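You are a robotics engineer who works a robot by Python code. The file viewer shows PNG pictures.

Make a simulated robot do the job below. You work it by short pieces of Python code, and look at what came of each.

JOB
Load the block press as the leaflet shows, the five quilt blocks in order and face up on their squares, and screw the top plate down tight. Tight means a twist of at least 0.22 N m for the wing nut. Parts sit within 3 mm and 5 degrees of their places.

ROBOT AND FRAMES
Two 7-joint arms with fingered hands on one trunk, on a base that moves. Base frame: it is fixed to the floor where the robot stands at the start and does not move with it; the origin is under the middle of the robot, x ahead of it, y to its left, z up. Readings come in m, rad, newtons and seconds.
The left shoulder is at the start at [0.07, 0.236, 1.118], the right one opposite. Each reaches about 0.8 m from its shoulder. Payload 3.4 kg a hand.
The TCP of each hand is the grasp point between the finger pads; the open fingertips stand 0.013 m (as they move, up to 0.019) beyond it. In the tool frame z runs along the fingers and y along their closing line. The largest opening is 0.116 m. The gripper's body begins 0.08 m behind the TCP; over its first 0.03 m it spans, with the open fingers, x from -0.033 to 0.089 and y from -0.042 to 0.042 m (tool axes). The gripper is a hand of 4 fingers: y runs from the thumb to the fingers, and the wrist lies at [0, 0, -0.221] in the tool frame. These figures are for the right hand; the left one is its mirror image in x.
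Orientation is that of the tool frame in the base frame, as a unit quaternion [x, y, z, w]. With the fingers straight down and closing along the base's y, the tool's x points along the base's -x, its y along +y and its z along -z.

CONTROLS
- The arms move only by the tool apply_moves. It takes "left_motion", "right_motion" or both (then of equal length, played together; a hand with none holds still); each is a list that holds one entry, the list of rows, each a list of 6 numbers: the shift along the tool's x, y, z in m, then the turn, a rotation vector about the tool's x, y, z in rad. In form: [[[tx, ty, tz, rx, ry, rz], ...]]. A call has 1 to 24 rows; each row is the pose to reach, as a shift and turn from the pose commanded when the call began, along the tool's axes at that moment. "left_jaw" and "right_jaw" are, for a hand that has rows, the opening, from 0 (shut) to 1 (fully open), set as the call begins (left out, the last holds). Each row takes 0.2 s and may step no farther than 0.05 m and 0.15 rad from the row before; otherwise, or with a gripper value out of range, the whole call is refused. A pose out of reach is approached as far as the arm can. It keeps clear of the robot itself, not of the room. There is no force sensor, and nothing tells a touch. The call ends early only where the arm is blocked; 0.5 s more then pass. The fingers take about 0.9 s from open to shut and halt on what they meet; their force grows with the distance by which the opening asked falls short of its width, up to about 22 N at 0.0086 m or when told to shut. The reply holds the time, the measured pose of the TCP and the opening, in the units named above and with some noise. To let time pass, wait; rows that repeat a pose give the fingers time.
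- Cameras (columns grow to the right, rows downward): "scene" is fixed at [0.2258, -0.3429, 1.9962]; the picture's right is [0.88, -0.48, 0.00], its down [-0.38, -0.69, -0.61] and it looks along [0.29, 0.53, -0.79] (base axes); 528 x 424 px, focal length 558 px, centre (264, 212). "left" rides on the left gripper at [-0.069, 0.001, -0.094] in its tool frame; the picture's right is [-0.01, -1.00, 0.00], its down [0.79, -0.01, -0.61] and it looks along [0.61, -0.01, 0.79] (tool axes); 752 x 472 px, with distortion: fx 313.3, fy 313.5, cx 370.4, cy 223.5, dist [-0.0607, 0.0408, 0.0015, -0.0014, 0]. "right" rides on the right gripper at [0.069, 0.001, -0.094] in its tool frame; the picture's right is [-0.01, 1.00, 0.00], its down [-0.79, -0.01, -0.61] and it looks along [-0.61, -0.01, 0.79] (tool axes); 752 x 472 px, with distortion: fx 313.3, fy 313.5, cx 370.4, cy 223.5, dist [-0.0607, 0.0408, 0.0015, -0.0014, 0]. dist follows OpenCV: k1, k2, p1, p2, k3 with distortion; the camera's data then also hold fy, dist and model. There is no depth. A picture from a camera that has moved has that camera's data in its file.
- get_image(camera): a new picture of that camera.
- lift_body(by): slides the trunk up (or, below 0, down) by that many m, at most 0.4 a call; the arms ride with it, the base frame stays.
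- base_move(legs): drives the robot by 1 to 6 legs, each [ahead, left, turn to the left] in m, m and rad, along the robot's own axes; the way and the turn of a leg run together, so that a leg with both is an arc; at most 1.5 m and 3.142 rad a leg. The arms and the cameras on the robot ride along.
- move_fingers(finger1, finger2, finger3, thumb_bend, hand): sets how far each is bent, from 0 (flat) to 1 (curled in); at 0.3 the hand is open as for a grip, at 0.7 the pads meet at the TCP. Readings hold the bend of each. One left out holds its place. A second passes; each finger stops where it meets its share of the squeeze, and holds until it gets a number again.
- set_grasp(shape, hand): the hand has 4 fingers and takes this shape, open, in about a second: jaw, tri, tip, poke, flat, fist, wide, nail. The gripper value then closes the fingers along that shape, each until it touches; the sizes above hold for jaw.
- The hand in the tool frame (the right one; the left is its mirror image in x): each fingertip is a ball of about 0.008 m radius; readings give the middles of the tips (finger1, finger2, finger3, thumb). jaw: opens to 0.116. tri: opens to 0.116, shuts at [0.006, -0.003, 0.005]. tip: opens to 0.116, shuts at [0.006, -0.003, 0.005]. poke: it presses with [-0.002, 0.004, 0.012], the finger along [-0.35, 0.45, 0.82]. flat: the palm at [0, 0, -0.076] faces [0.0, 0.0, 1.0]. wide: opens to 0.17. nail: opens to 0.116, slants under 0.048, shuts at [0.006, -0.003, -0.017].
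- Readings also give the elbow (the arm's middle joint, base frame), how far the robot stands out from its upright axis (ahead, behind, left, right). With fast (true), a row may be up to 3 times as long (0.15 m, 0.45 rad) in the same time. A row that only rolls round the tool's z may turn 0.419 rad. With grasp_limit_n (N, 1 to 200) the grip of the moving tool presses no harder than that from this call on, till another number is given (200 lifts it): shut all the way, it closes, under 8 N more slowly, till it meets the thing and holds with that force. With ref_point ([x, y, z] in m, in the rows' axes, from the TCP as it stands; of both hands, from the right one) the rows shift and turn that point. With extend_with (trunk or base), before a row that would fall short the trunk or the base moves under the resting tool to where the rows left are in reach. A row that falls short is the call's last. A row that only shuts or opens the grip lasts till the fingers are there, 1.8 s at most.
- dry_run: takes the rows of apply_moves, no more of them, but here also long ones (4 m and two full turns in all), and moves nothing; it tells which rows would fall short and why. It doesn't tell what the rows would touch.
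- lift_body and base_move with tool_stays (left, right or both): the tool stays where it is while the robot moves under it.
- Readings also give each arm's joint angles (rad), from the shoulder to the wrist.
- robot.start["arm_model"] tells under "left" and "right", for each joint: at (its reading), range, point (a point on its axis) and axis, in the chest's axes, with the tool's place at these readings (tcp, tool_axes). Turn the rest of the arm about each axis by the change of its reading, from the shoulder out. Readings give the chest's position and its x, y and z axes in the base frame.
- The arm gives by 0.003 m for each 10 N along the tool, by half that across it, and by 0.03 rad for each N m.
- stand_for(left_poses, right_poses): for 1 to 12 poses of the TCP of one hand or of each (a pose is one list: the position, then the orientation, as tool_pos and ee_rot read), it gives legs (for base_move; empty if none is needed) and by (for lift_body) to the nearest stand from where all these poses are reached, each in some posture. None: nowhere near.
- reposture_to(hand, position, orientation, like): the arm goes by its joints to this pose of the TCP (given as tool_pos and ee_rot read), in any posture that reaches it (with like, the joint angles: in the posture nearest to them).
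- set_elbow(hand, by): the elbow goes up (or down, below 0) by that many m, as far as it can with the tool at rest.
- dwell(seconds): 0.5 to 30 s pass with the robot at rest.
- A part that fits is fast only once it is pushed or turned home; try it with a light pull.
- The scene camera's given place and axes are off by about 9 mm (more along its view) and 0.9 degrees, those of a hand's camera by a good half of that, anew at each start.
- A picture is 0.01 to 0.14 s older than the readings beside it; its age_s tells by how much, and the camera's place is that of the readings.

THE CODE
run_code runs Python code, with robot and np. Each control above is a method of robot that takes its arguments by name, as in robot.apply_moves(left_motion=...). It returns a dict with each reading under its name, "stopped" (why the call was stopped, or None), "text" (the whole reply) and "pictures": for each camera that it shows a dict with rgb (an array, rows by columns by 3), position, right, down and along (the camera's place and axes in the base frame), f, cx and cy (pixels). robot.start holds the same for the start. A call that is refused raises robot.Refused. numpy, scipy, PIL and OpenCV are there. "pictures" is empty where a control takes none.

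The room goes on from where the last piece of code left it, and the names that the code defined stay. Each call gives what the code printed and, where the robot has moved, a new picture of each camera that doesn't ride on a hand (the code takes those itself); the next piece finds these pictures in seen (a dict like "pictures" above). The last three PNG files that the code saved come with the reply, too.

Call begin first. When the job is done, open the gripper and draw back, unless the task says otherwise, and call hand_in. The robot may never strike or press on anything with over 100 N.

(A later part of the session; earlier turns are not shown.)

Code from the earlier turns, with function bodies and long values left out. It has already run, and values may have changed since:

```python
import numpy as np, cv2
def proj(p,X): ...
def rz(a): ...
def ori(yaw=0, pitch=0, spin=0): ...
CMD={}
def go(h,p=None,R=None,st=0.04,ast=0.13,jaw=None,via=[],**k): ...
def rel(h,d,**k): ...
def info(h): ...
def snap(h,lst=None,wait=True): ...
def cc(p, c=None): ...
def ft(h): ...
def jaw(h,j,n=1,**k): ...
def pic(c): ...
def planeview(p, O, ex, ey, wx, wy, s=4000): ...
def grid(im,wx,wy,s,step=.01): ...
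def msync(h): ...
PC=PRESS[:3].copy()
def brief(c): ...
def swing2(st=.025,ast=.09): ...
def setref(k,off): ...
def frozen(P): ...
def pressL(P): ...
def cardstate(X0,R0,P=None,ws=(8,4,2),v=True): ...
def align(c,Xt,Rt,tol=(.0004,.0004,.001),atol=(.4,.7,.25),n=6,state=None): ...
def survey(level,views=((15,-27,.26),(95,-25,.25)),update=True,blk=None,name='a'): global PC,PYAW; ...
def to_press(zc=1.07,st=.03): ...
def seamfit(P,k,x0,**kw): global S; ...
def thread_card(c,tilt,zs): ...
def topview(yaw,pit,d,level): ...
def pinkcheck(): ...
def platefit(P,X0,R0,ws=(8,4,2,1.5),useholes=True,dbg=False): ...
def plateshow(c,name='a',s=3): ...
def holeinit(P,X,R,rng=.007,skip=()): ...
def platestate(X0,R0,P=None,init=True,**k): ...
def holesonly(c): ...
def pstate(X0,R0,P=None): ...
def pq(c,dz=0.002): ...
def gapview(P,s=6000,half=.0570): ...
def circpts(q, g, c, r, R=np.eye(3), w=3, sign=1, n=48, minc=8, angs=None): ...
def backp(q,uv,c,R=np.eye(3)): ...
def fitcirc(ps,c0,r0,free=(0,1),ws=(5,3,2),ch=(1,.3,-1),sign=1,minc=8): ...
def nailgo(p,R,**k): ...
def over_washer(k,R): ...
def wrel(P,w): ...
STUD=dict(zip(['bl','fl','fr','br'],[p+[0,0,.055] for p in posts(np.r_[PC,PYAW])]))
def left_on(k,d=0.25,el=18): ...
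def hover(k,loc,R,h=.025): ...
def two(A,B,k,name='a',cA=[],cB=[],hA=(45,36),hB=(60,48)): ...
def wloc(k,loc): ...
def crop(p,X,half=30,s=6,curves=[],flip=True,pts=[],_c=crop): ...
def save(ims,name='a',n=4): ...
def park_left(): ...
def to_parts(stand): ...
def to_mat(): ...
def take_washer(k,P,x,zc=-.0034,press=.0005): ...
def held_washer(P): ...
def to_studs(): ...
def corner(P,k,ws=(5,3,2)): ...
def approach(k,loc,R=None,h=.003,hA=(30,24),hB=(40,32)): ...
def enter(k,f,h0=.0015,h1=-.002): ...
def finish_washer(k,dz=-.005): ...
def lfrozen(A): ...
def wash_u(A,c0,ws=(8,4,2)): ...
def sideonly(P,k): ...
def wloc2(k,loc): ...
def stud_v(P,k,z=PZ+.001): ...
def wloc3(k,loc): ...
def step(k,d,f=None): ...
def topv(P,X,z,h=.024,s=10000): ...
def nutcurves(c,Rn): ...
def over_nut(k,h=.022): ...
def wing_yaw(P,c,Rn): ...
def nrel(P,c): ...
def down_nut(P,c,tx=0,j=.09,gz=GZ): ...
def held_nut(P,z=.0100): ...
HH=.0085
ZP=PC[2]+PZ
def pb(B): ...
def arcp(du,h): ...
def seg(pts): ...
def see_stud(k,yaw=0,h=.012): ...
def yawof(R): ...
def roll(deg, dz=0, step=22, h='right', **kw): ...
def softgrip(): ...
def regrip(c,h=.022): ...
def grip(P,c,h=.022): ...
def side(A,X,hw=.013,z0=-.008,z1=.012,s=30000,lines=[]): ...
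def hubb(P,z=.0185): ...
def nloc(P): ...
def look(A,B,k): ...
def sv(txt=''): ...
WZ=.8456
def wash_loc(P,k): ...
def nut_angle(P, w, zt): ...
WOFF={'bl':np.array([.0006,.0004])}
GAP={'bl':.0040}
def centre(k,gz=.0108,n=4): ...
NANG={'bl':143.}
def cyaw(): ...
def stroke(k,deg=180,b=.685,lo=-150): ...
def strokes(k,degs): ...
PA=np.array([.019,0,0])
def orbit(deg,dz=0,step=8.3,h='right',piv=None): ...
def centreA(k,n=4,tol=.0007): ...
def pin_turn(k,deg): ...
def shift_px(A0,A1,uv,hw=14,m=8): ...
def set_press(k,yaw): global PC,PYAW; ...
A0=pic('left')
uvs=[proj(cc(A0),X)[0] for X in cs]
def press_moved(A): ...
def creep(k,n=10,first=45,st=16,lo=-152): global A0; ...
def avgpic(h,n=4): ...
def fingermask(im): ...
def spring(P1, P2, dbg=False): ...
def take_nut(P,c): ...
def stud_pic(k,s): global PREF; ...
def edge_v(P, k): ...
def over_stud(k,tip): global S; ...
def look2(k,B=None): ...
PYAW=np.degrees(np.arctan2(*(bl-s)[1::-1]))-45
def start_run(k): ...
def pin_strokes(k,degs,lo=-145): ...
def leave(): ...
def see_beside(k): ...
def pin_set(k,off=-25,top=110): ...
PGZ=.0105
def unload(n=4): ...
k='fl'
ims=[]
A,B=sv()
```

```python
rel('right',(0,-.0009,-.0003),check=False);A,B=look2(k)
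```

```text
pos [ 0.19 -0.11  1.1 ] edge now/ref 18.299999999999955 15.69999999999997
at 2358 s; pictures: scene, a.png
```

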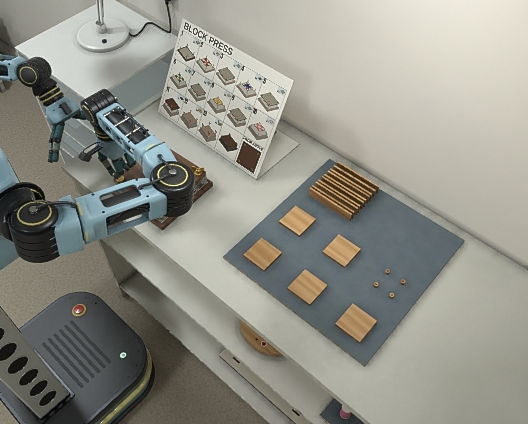

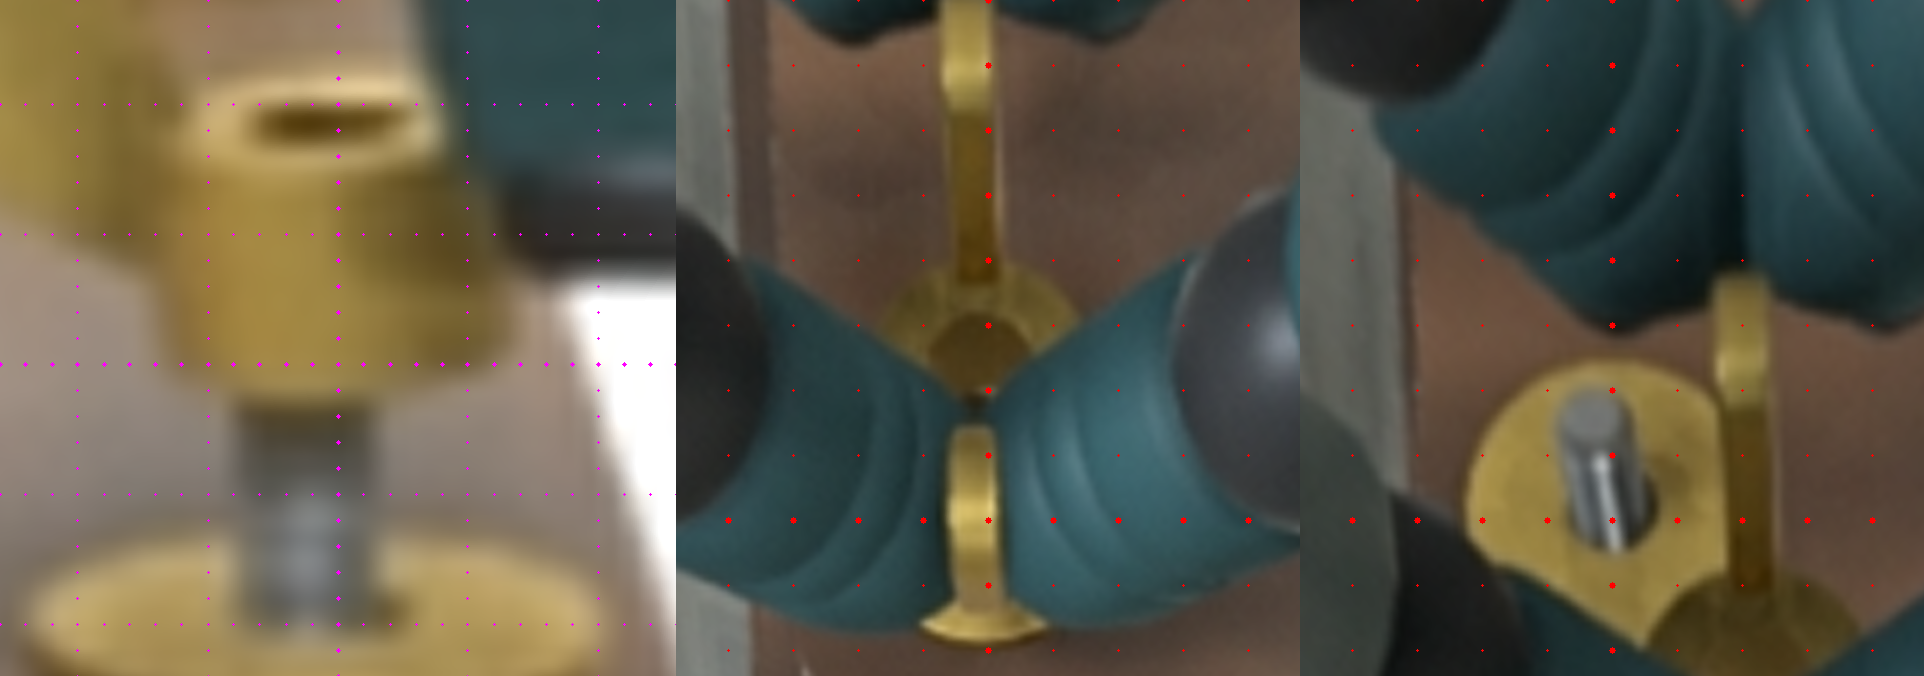

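```python
ims=[]
rel('right',(.0006,0,-.0007),check=False);sv()
rel('right',(0,0,-.0015),check=False);sv()
rel('right',(0,0,-.0012),check=False);A,B=sv()
ims.append(crop(B,hubb(B,.016),(45,45),5));save(ims)
```

```text
pos [ 1.65  1.03 -0.03] cmd z -0.3 yaw 0.4
 pos [ 1.93  1.19 -2.19] cmd z -1.8 yaw 0.4
 pos [ 2.31  0.24 -3.37] cmd z -3.0 yaw 0.4
at 2361 s; pictures: scene, a.png
```

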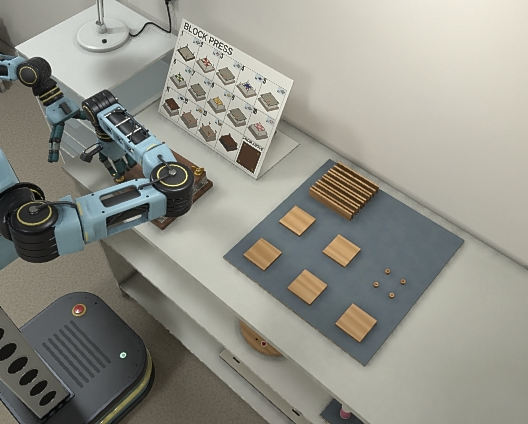

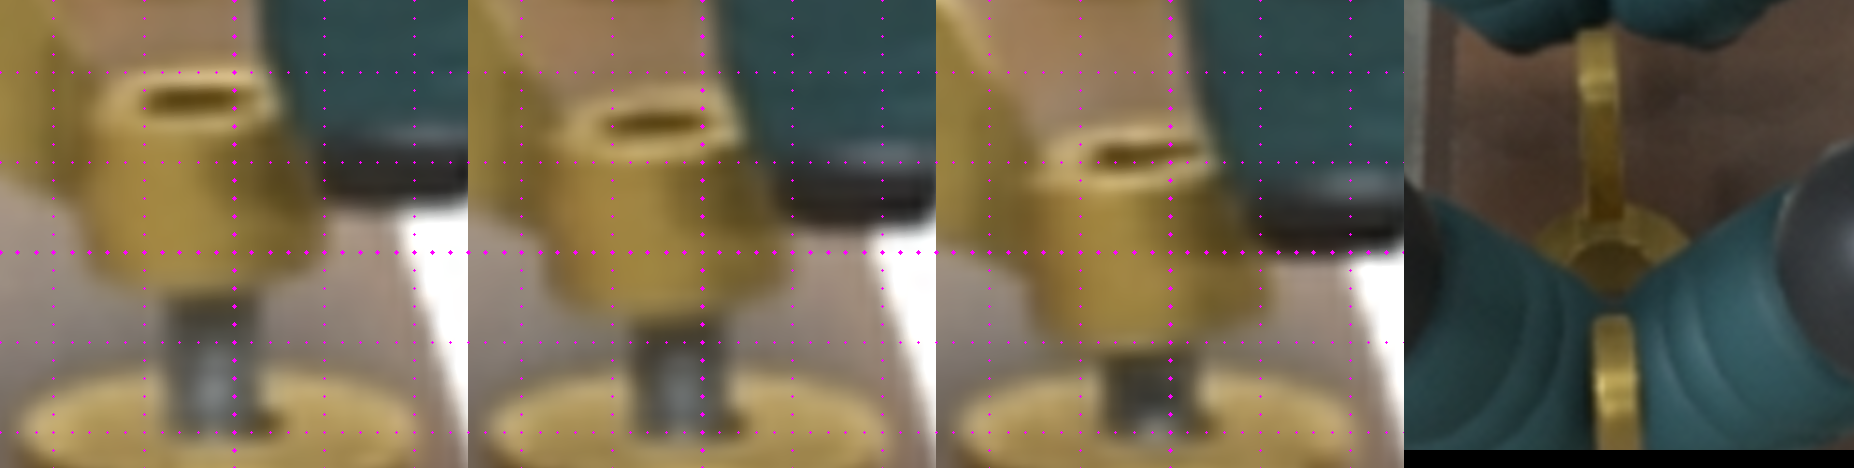

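```python
ims=[]
rel('right',(-.0003,0,-.001),check=False);sv()
rel('right',(0,0,-.001),check=False);A,B=sv();ft('right')
ims.append(crop(B,hubb(B,.012),(45,45),5));save(ims)
```

```text
pos [ 2.05  0.55 -3.42] cmd z -4.0 yaw 0.4
 pos [ 1.06  0.57 -5.51] cmd z -5.0 yaw 0.4
jaw gap 0.0 bend [0.7, 0.71, 0.72, 0.71] [[18.8, 7.3, 5.6], [-19.1, 7.5, 3.6], [-19.2, -5.3, 4.0], [19.0, -7.3, 3.9]]
at 2363 s; pictures: scene, a.png
```

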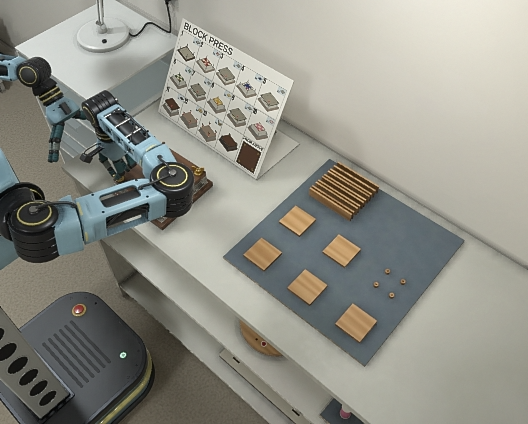

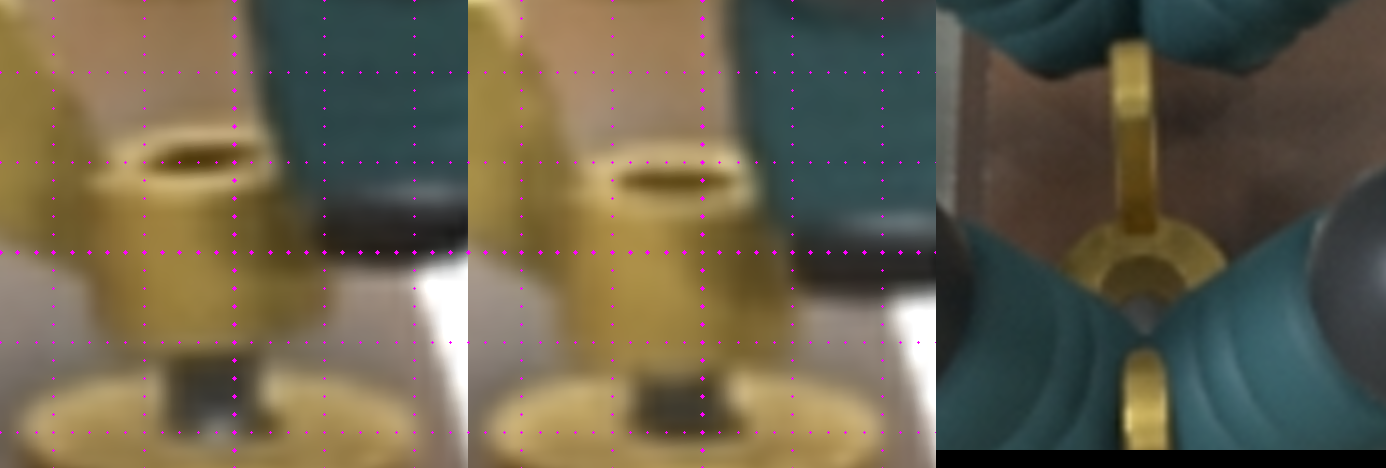

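```python
start_run(k);GAP[k]=.005;pin_strokes(k,[205]*5);info('right')
```

```text
set: stud [574.9 554.8] d [0.  0.3 0.9] yaw -22 da 25 slip 3 tips [[19.0, 18.1, 4.8], [18.1, -15.3, 5.3]]
  turn 123 nut -92 lag 55.5 yaw err 0.55 pos err [0.6 1.  1.2] f1 [19.4 14.7  5.2] th [ 19.4 -14.7   3.6] gap 4.75
set: stud [574.6 555.2] d [-0.2 -0.2  0. ] yaw 66 da 25 slip 1 tips [[19.2, 10.1, 2.9], [19.6, -13.7, 4.5]]
  turn 205 nut -175 lag 55.3 yaw err 0.21 pos err [0.6 0.7 0.8] f1 [18.6 15.1  4.9] th [ 17.8 -14.7   4.1] gap 4.27
set: stud [574.5 555.7] d [ 0.5  0.  -0.5] yaw 73 da 25 slip 1 tips [[19.1, 12.5, 4.2], [17.4, -13.4, 4.3]]
  turn 205 nut -175 lag 54.6 yaw err 0.52 pos err [ 0.1  1.4 -0.1] f1 [18.1 14.5  5. ] th [ 19.  -14.8   5.3] gap 3.78
set: stud [573.9 555.6] d [-0.3 -0.6 -0.1] yaw 79 da 25 slip 1 tips [[18.9, 16.1, 5.4], [17.7, -15.2, 4.2]]
  turn 205 nut -176 lag 54.2 yaw err 0.22 pos err [ 1.3  1.2 -1.2] f1 [19.1 14.3  5. ] th [ 18.  -15.7   5.3] gap 3.3
set: stud [574.8 555.4] d [-0.3 -0.2 -0.9] yaw 84 da 26 slip 1 tips [[19.0, 15.0, 4.9], [18.3, -15.1, 3.5]]
  turn 205 nut -174 lag 55.7 yaw err 0.47 pos err [-0.5  1.  -0.6] f1 [19.3 15.3  5. ] th [ 18.7 -15.4   5.1] gap 2.82
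right pos [0.5648 0.5388 0.8675] err [ 0.1605  0.6889 -0.7487] roterr [-0.11  0.32  0.5 ] gap 0.0141 q [1.253, 0.431, -1.379, 2.0, 1.333, -1.738, 2.035] elb [0.518 0.239 1.045] chest 1.122
at 2446 s; pictures: scene, a.png
```

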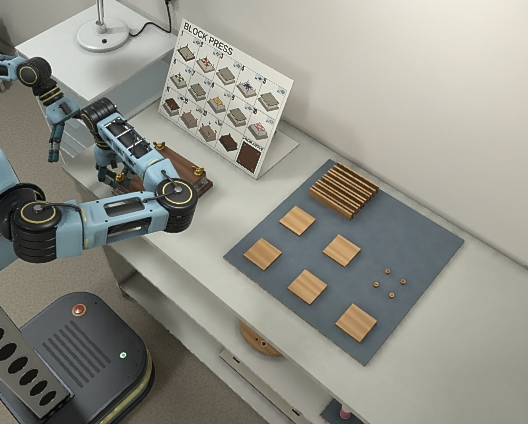

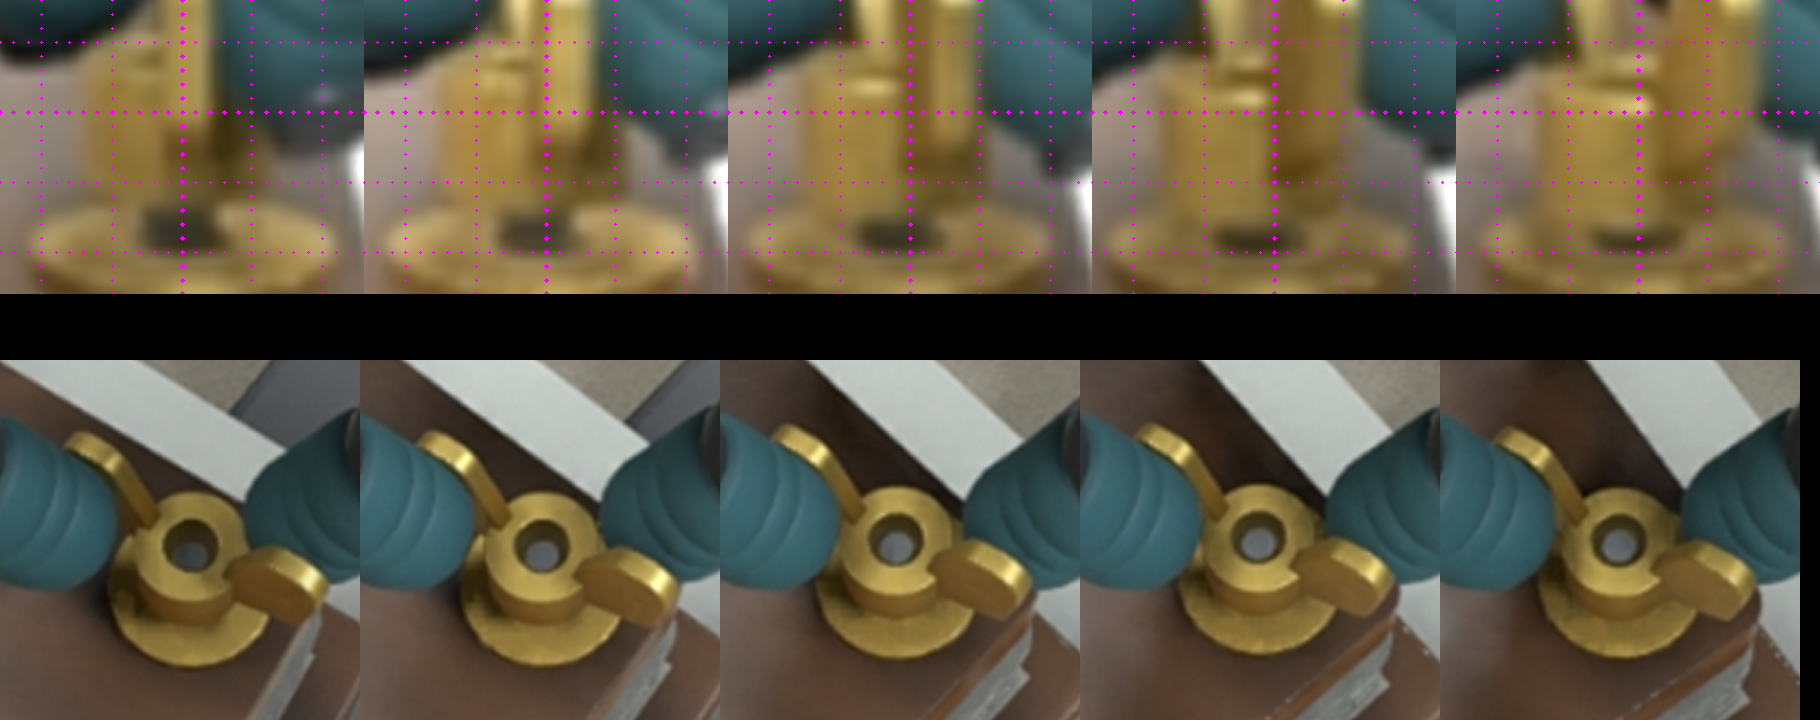

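```python
pin_strokes(k,[205]*5);L1,L2=unload()
```

```text
set: stud [575.2 555.7] d [-0.3  0.1  0.2] yaw 91 da 26 slip 1 tips [[18.8, 17.0, 6.0], [19.5, -15.1, 5.6]]
  turn 205 nut -175 lag 55.2 yaw err 0.3 pos err [-0.3  1.1  1.5] f1 [19.6 14.3  4.7] th [ 18.8 -14.7   4.8] gap 2.34
set: stud [574.6 556.5] d [ 0.1  0.  -0.3] yaw 97 da 26 slip 1 tips [[18.8, 15.0, 5.1], [18.6, -15.0, 4.1]]
  turn 205 nut -175 lag 54.8 yaw err 0.43 pos err [0.4 1.2 0.9] f1 [18.9 15.2  4.7] th [ 19.6 -15.3   4.9] gap 1.85
set: stud [573.9 556.4] d [-0.5 -0.3  0.5] yaw 103 da 26 slip 1 tips [[19.2, 13.9, 3.6], [19.2, -14.8, 3.7]]
  turn 205 nut -177 lag 53.1 yaw err 0.27 pos err [ 0.1  0.6 -0.1] f1 [18.9 15.1  4.6] th [ 18.2 -15.4   4.2] gap 1.36
set: stud [574.2 555.3] d [-0.6  0.1  0.3] yaw 108 da 25 slip 2 tips [[19.5, 14.8, 4.5], [18.0, -14.3, 3.9]]
  turn 205 nut -175 lag 55.0 yaw err 0.17 pos err [ 0.3  0.4 -0.1] f1 [19.8 14.6  5.2] th [ 19.  -15.6   4. ] gap 0.88
set: stud [574.8 554.8] d [-0.5  0.2  0.7] yaw -67 da 26 slip 0 tips [[19.3, 15.2, 5.1], [18.4, -14.4, 4.4]]
  turn 78 nut -49 lag 54.0 yaw err -0.03 pos err [-0.3  1.   0.8] f1 [19.3 15.2  5.1] th [ 18.4 -14.4   4.4] gap 0.75
spring-back -0.095 deg = -0.055 Nm dq [-2.  0. -2.  0. -2.  0.  0.] dp [-0.5 -0.3  0.1]
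at 2534 s; pictures: scene, a.png
```

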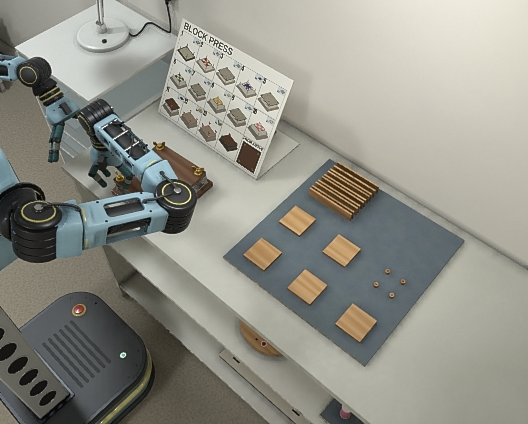

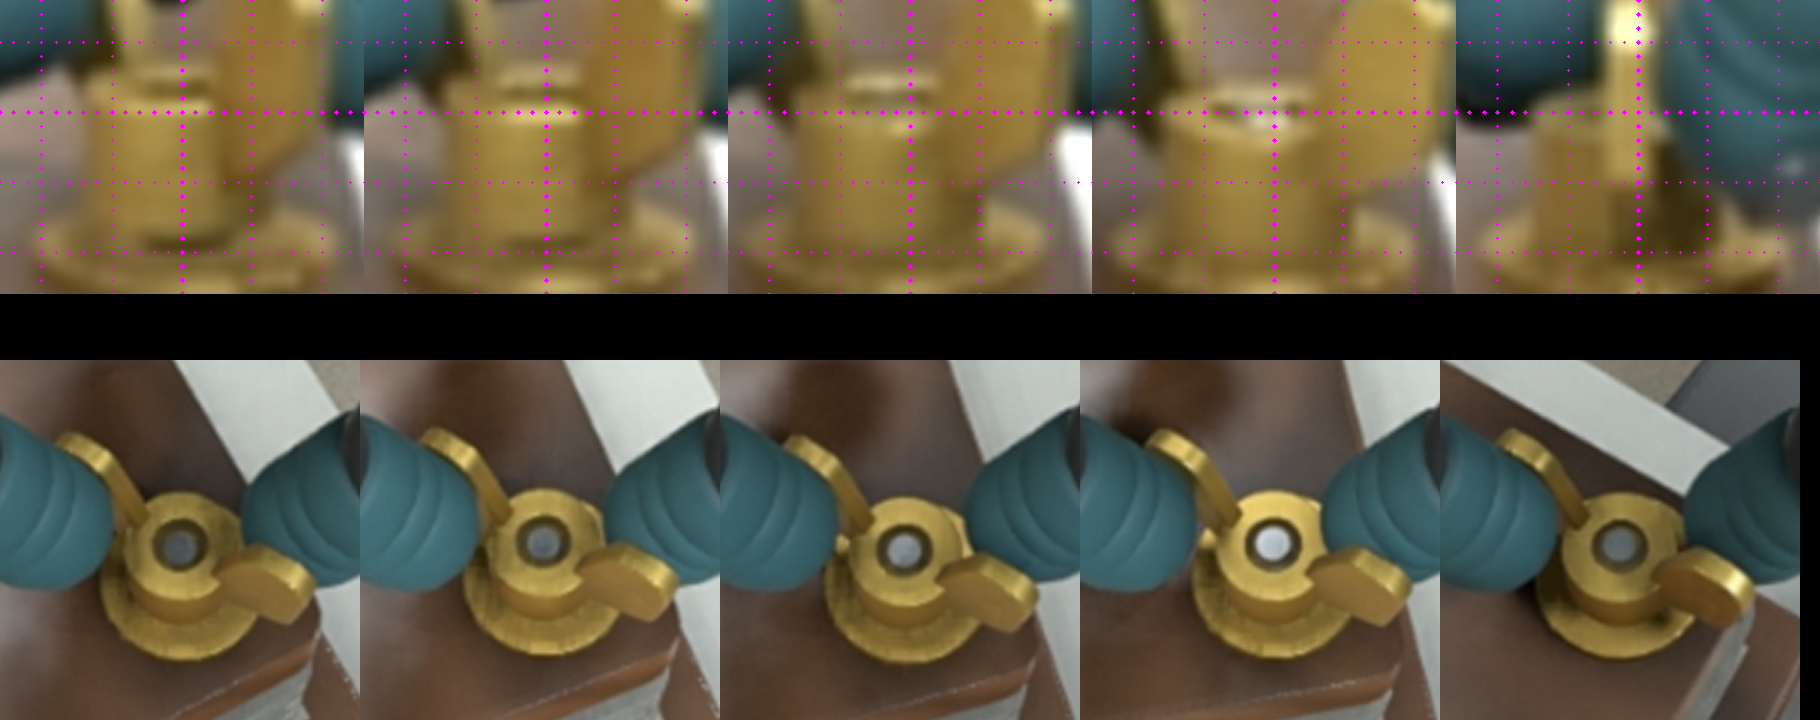

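```python
pin_strokes(k,[205])
def steps(k,n=8,first=50,st=25,lo=-148,maxlag=66,setup=True):
    if setup: pin_set(k)
    ims=[]
    for i in range(n):
        A,B=pin_turn(k,first if i==0 else st);lag=(NANG[k]-cyaw()+30)%180-30;ims.append(crop(B,B['tool'][0]+B['tool'][1]@[.019,0,.008],(60,60),3))
        if lag>maxlag or cyaw()-st<lo: break
    save(ims,'a',5);return lag
steps(k,maxlag=62)
```

```text
set: stud [574.2 555.6] d [ 0.5  0.1 -0.5] yaw 65 da 25 slip 1 tips [[19.4, 16.5, 4.8], [19.6, -15.2, 5.6]]
  turn 205 nut -175 lag 55.1 yaw err 0.28 pos err [-0.5  0.5  0.1] f1 [18.6 15.1  4.9] th [ 17.9 -15.2   5.5] gap 0.26
set: stud [574.5 555.3] d [0.4 0.3 0.1] yaw 71 da 25 slip 1 tips [[19.0, 12.9, 4.2], [18.3, -14.6, 4.4]]
  turn 50 nut -20 lag 55.1 yaw err 0.22 pos err [-0.4  0.3 -0.2] f1 [18.9 16.3  4.8] th [ 19.  -14.5   4.7] gap 0.21
  turn 25 nut -28 lag 51.9 yaw err 0.36 pos err [0.  0.4 0.9] f1 [19.6 13.9  4.2] th [ 19.  -15.1   4.6] gap 0.13
  turn 25 nut -23 lag 53.9 yaw err 0.38 pos err [-0.5  0.5  0.6] f1 [18.5 14.9  5.3] th [ 18.3 -15.2   5.3] gap 0.07
  turn 25 nut -22 lag 57.0 yaw err 0.29 pos err [-1.1  1.9  0.9] f1 [18.5 14.9  5.3] th [ 18.2 -15.6   4.7] gap 0.01
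  turn 25 nut -24 lag 57.8 yaw err 0.49 pos err [-0.4  2.2  0.4] f1 [18.1 16.   5.3] th [ 18.2 -15.6   4.7] gap -0.06
  turn 25 nut -25 lag 57.8 yaw err 0.51 pos err [-0.   2.2  0.3] f1 [19.1 15.4  5.2] th [ 17.6 -16.5   5.1] gap -0.13
  turn 25 nut -23 lag 59.5 yaw err 0.77 pos err [1.2 2.8 0.8] f1 [18.6 15.9  5. ] th [ 17.6 -16.5   5.1] gap -0.19
at 2577 s; pictures: scene, a.png
```

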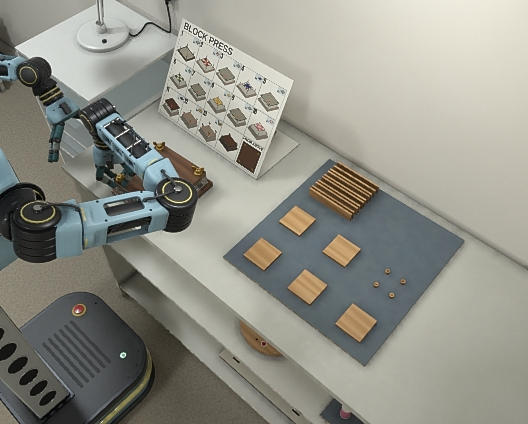

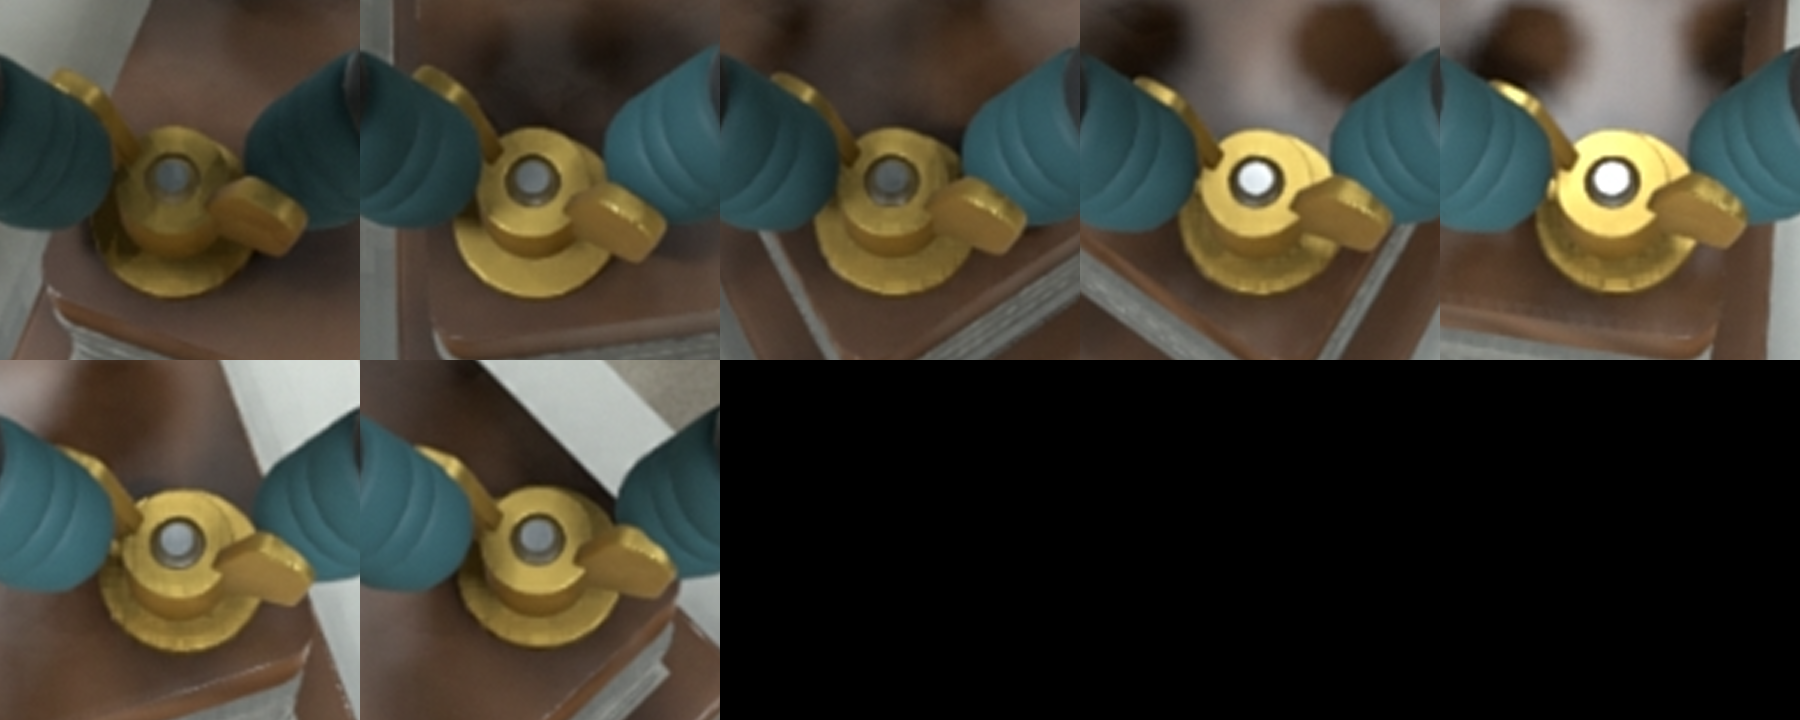

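```python
L1,L2=unload()
steps(k,n=5,first=55,maxlag=68);L1,L2=unload()
```

```text
spring-back 0.468 deg = 0.272 Nm dq [-1.  0. -2.  0.  0. -2.  5.] dp [-1.  -1.8 -0.5]
set: stud [573.9 555.7] d [0.5 0.3 0.7] yaw 94 da 25 slip 8 tips [[19.4, 15.7, 4.6], [18.3, -15.1, 5.5]]
  turn 55 nut -17 lag 63.3 yaw err 1.04 pos err [ 1.2  1.7 -0.2] f1 [19.4 16.6  5.1] th [ 19.2 -15.9   5.4] gap -0.22
  turn 25 nut -27 lag 61.2 yaw err 1.11 pos err [0.6 1.9 0.2] f1 [18.8 15.5  5.1] th [ 19.2 -15.9   5.4] gap -0.29
  turn 25 nut -25 lag 61.3 yaw err 1.05 pos err [ 0.4  1.7 -0.1] f1 [18.8 15.5  5.1] th [ 19.2 -15.9   5.4] gap -0.36
  turn 25 nut -23 lag 63.5 yaw err 0.87 pos err [ 0.5  2.4 -0.2] f1 [18.8 15.5  5.1] th [ 17.6 -14.7   5.1] gap -0.42
  turn 25 nut -23 lag 65.6 yaw err 1.77 pos err [0.2 1.9 0.4] f1 [18.8 15.5  5.1] th [ 18.1 -16.5   5.6] gap -0.49
spring-back 1.681 deg = 0.978 Nm dq [-2.  0.  2. -2.  0.  0. 28.] dp [-0.9 -1.3 -0.7]
at 2607 s; pictures: scene, a.png
```

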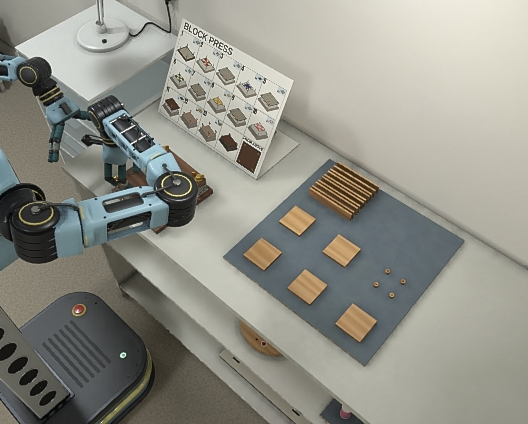

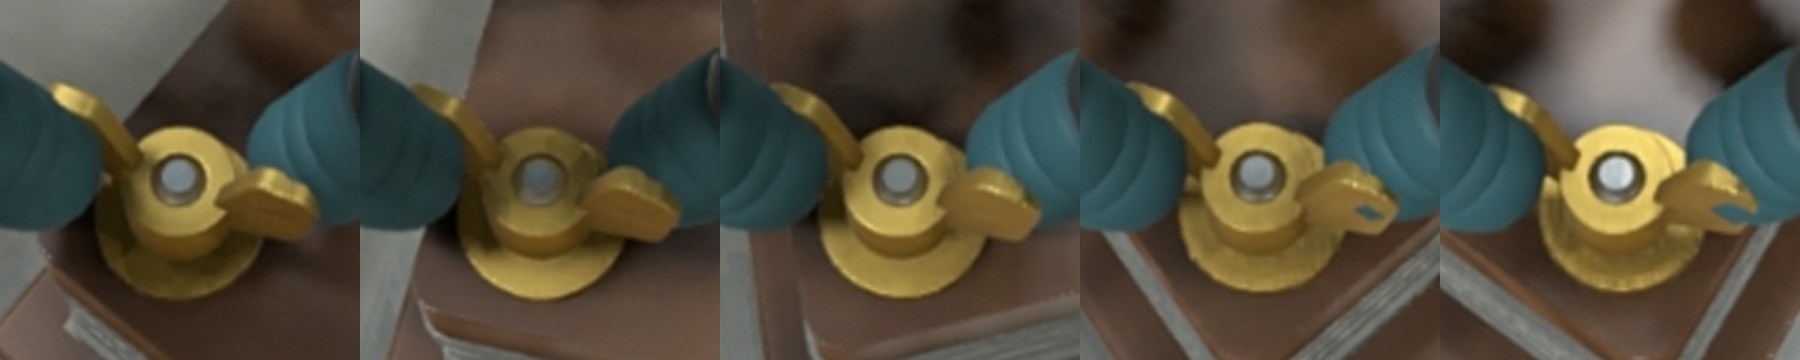

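```python
P,c,d,da=centreA(k,n=1);print('nut angle now',cyaw()+da,'logged',NANG[k])
rel('right',(0,0,.04),st=.01);roll(-cyaw())
def survey():
    global PYAW
    go('right',(PC[0]+.01,PC[1],1.0),ori(0,-12),st=.03);jaw('right',1.0);P=avgpic('right',2);out={}
    for q in STUD:
        w,e,n=fitcirc([P],np.r_[STUD[q][:2],WZ],.011,ws=(10,6,3,2));out[q]=w[:2];print(q,(w[:2]*1000).round(1),e,n)
    return P,out
P,out=survey();wx=(-.12,.12)
save([grid(planeview(P,np.r_[PC[:2],ZP],(0,-1,0),(-1,0,0),wx,wx,4000),wx,wx,4000,.025),pic('left')['rgb'][::-1,::-1]])
```

```text
nut angle now 8.682396863121731 logged -1975.765426279576
bl [716.3 555.7] 0.25 [16]
fl [573.3 554.5] 0.1 [23]
fr [580.8 408.1] 0.15 [9]
br [723.5 405.1] 0.1 [15]
at 2614 s; pictures: scene, a.png
```

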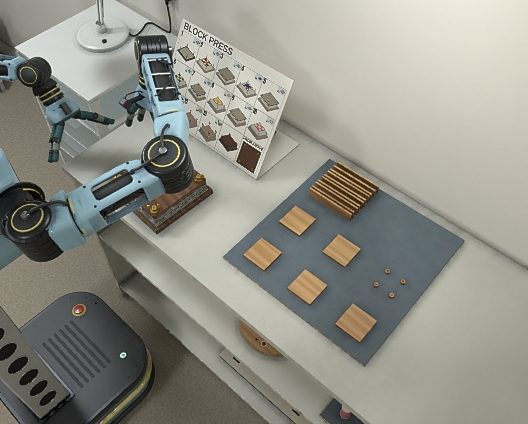

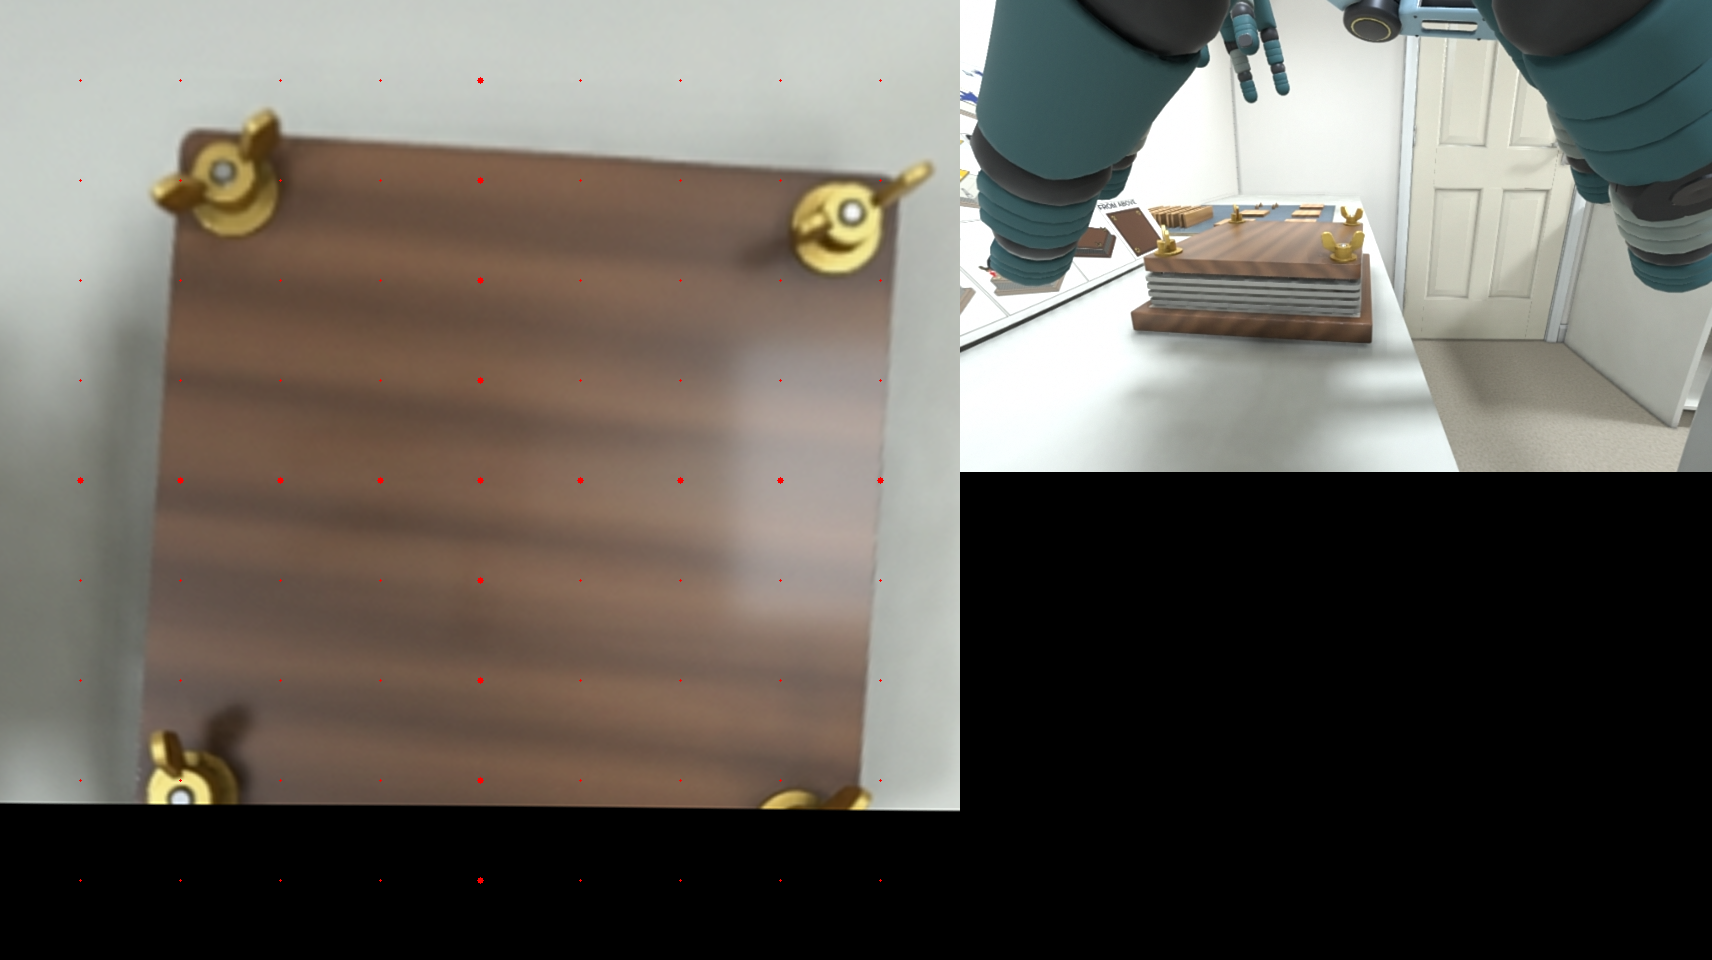

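```python
g={'bl':(.072,.0617),'br':(.063,-.089)};o={}
for q in g:
    w,e,n=fitcirc([P],np.r_[PC[:2]+g[q],WZ],.011,ws=(4,3,2));o[q]=w[:2];print(q,w,e,n)
STUD['bl']=np.r_[o['bl'],.8552];d=o['bl']-o['br'];set_press('bl',np.degrees(np.arctan2(d[1],d[0]))-90);print(PC,PYAW,STUD)
def to_nut(k):
    # open hand, first well above, centre there, then down around the nut
    jaw('right',.365);c=np.r_[STUD[k][:2],WZ+HH];R=ori(0);p=c-R@(PA+[0,0,PGZ]);q=CMD['right'][0]
    go('right',p+[0,0,.03],R,via=[((q[0],q[1],max(q[2],p[2]+.04)),None),(p+[0,0,.04],R)],st=.03);msync('right');P=snap('right');w,e,n=wash_loc(P,k);print('washer',w,e,n)
    if e>.3 or n<25: raise RuntimeError('washer?')
    STUD[k][:2]=w[:2]+WOFF[k];c=np.r_[STUD[k][:2],WZ+HH];go('right',c-R@(PA+[0,0,PGZ]),R,st=.008)
    GAP[k]=0.;P,c,d,da=centreA(k,n=1);NANG[k]=cyaw()+da
def press_px(A):
    return np.concatenate([shift_px(A0,A,uv,hw=10,m=8) for uv in uvs]).round(1)
def tighten(k,first=28,st=14,n=14,dmax=.75,lo=-148):
    global A0,uvs
    pin_set(k);orbit(-12);B=snap('right');base_e=(yawof(B['tool'][1])-yawof(CMD['right'][1])+180)%360-180
    A0=pic('left');uvs=[proj(cc(A0),PC+rz(PYAW)@[a,.1,-.008])[0] for a in(.1,-.1)];ims=[];print('baseline',round(base_e,2));why='range'
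    for i in range(n):
        A,B=pin_turn(k,first if i==0 else st);e=(yawof(B['tool'][1])-yawof(CMD['right'][1])+180)%360-180-base_e;lag=(NANG[k]-cyaw()+30)%180-30;m=press_px(A)
        print('     deflection %.2f'%e,'press px',m);ims.append(crop(B,B['tool'][0]+B['tool'][1]@[.019,0,.008],(60,60),3))
        if e>dmax or lag>66 or np.abs(m).max()>4: why='limit';break
        if cyaw()-st<lo: break
    save(ims[-10:],'a',5);unload();return why
k='br';to_nut(k);print(tighten(k))
```

```text
bl [0.723  0.5447 0.8456 0.011 ] 0.11 [39]
br [0.7136 0.3952 0.8456 0.011 ] 0.11 [48]
[0.6435 0.4745 0.8002] -3.598410440710836 {'bl': array([0.723 , 0.5447, 0.8552]), 'fl': array([0.5733, 0.5541, 0.8552]), 'fr': array([0.5639, 0.4044, 0.8552]), 'br': array([0.7136, 0.395 , 0.8552])}
washer [0.7138 0.395  0.8456] 0.04 40
set: stud [713.2 395.7] d [-0.7 -0.3  0. ] yaw 90 da 26 slip 0 tips [[18.8, 13.6, 4.7], [19.0, -14.5, 4.8]]
baseline -0.35
  turn 28 nut -10 lag 55.2 yaw err -0.17 pos err [-0.5  0.6 -1.5] f1 [18.5 16.1  5.4] th [ 17.7 -15.2   5.5] gap -0.03
     deflection 0.17 press px [ 0.1 -0.2  0.1  0.2]
  turn 14 nut -15 lag 54.0 yaw err -0.0 pos err [-0.7  0.8 -0.6] f1 [19.4 15.6  5.3] th [ 17.7 -15.2   5.5] gap -0.07
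     deflection 0.34 press px [ 0.2 -0.3  0.2  0.1]
  turn 14 nut -13 lag 55.2 yaw err -0.17 pos err [-1.4  0.2 -0.7] f1 [19.4 15.6  5.3] th [ 17.8 -14.6   3.6] gap -0.11
     deflection 0.17 press px [-0.1  0.1 -0.   0.2]
  turn 14 nut -15 lag 53.9 yaw err 0.11 pos err [-0.3  0.9 -0.4] f1 [19.1 15.6  3.6] th [ 18.8 -15.    4.9] gap -0.15
     deflection 0.46 press px [ 0.  -0.1  0.   0.1]
  turn 14 nut -12 lag 55.9 yaw err 0.1 pos err [-1.1  0.8 -1.1] f1 [19.1 14.7  4.3] th [ 18.2 -14.8   5.4] gap -0.18
     deflection 0.44 press px [-0.  -0.   0.   0.1]
  turn 14 nut -16 lag 54.1 yaw err -0.11 pos err [-1.   0.9 -0.9] f1 [19.1 14.7  4.3] th [ 18.8 -15.3   4.3] gap -0.22
     deflection 0.23 press px [ 0.1 -0.3  0.1  0.1]
  turn 14 nut -12 lag 55.7 yaw err 0.28 pos err [-0.2  1.  -1.8] f1 [19.1 14.7  4.3] th [ 19.4 -15.3   4.6] gap -0.26
     deflection 0.62 press px [ 0.1 -0.2  0.2  0.2]
  turn 14 nut -13 lag 56.9 yaw err 0.12 pos err [-0.5  0.4 -2.2] f1 [19.2 16.   4.7] th [ 19.4 -15.3   4.6] gap -0.29
     deflection 0.46 press px [ 0.2 -0.3 -0.1 -0.1]
  turn 14 nut -14 lag 57.2 yaw err -0.16 pos err [-0.3  0.4 -1.1] f1 [19.2 16.   4.7] th [ 19.2 -15.2   4.3] gap -0.33
     deflection 0.18 press px [-0.  -0.1 -0.2 -0. ]
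  turn 14 nut -14 lag 57.2 yaw err -0.23 pos err [-1.6  0.5 -1.6] f1 [19.2 16.   4.7] th [ 18.7 -14.7   4.4] gap -0.37
     deflection 0.11 press px [-0.1  0.1 -0.3  0. ]
  turn 14 nut -13 lag 58.4 yaw err -0.37 pos err [-0.8  1.1 -1.2] f1 [19.2 16.   4.7] th [ 18.3 -14.2   5.3] gap -0.41
     deflection -0.02 press px [-0.2  0.3 -0.2  0.1]
  turn 14 nut -15 lag 57.2 yaw err -0.22 pos err [-0.8  0.9 -1.4] f1 [19.2 16.   4.7] th [ 19.  -14.9   5.6] gap -0.45
     deflection 0.12 press px [-0.2  0.2 -0.4 -0. ]
  turn 14 nut -11 lag 60.0 yaw err -0.0 pos err [-0.6  0.6 -1.6] f1 [18.9 14.8  5.3] th [ 17.6 -16.1   4.9] gap -0.48
     deflection 0.35 press px [-0.1  0.2 -0.3  0. ]
  turn 14 nut -17 lag 57.1 yaw err -0.08 pos err [ 0.5  0.5 -0.6] f1 [18.9 15.9  4.6] th [ 19.4 -16.2   3.8] gap -0.53
     deflection 0.26 press px [-0.3  0.3 -0.4 -0. ]
spring-back 0.273 deg = 0.159 Nm dq [0. 2. 0. 0. 2. 0. 4.] dp [-1.2 -1.  -0.1]
range
at 2653 s; pictures: scene, a.png
```

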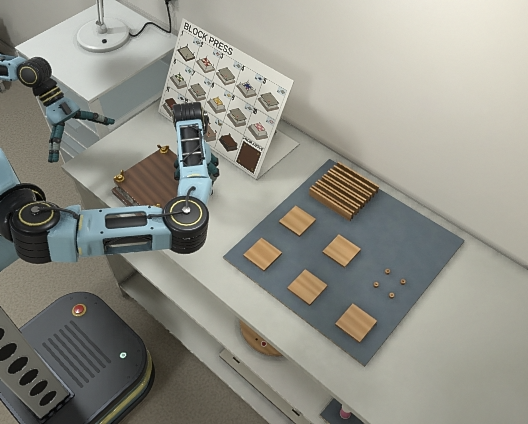

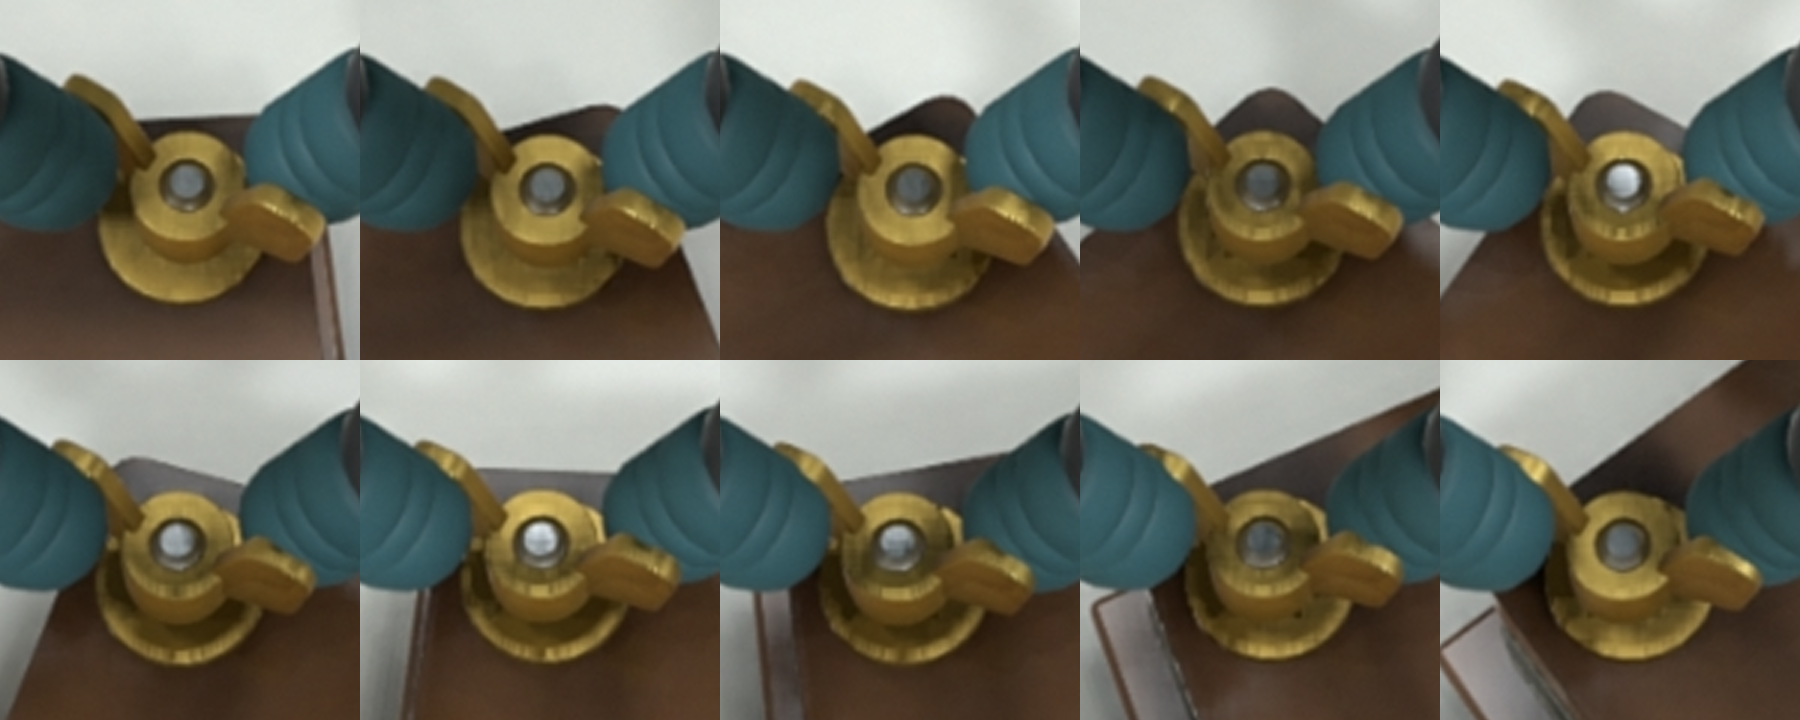

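```python
print(tighten(k,first=30,st=12,dmax=1.05))
```

```text
set: stud [713.5 394.3] d [-0.6 -0.3  0.3] yaw 87 da 25 slip 7 tips [[19.2, 12.2, 3.7], [18.9, -12.7, 3.3]]
baseline 0.01
  turn 30 nut -4 lag 62.6 yaw err 0.05 pos err [-0.9 -0.4 -0.3] f1 [18.7 16.5  5.1] th [ 17.5 -16.    4.9] gap -0.52
     deflection 0.03 press px [ 0.4 -1.1  0.3 -0.2]
  turn 12 nut -13 lag 61.6 yaw err 0.08 pos err [-1.1 -0.1 -1.7] f1 [19.  15.9  4.6] th [ 19.6 -15.8   5.5] gap -0.56
     deflection 0.07 press px [ 0.3 -1.   0.1 -0.3]
  turn 12 nut -12 lag 61.6 yaw err 0.09 pos err [-0.9 -0.1 -1.8] f1 [19.  15.9  4.6] th [ 18.  -16.    4.9] gap -0.59
     deflection 0.08 press px [ 0.7 -0.1  0.5 -0.2]
  turn 12 nut -12 lag 61.4 yaw err 0.29 pos err [-1.5 -0.3 -2. ] f1 [19.  15.9  4.6] th [ 19.3 -16.    5.4] gap -0.62
     deflection 0.27 press px [ 0.1 -0.5  0.2 -0.2]
  turn 12 nut -13 lag 60.3 yaw err 0.37 pos err [-1.7  0.1 -0.9] f1 [19.  15.9  4.6] th [ 19.8 -14.7   4.5] gap -0.66
     deflection 0.36 press px [ 0.2 -0.4  0.3 -0.1]
  turn 12 nut -9 lag 63.1 yaw err 0.57 pos err [-1.2  1.4 -1.8] f1 [19.1 15.   5.1] th [ 17.7 -15.8   3.7] gap -0.68
     deflection 0.56 press px [ 0.  -0.2  0.2 -0. ]
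  turn 12 nut -12 lag 62.9 yaw err 0.78 pos err [-2.1  1.3 -1.8] f1 [19.4 17.   5.3] th [ 17.3 -16.7   5.6] gap -0.72
     deflection 0.76 press px [ 0.2 -0.4  0.4 -0.1]
  turn 12 nut -8 lag 66.7 yaw err 0.94 pos err [-1.7  1.8 -0.9] f1 [19.4 17.   5.3] th [ 16.1 -16.9   4.7] gap -0.74
     deflection 0.93 press px [-0.1  0.1  0.4  0.2]
spring-back 0.929 deg = 0.541 Nm dq [ 0.  0.  0. -2. -2. -2. 14.] dp [ 1.2 -1.6 -1.8]
limit
at 2682 s; pictures: scene, a.png
```

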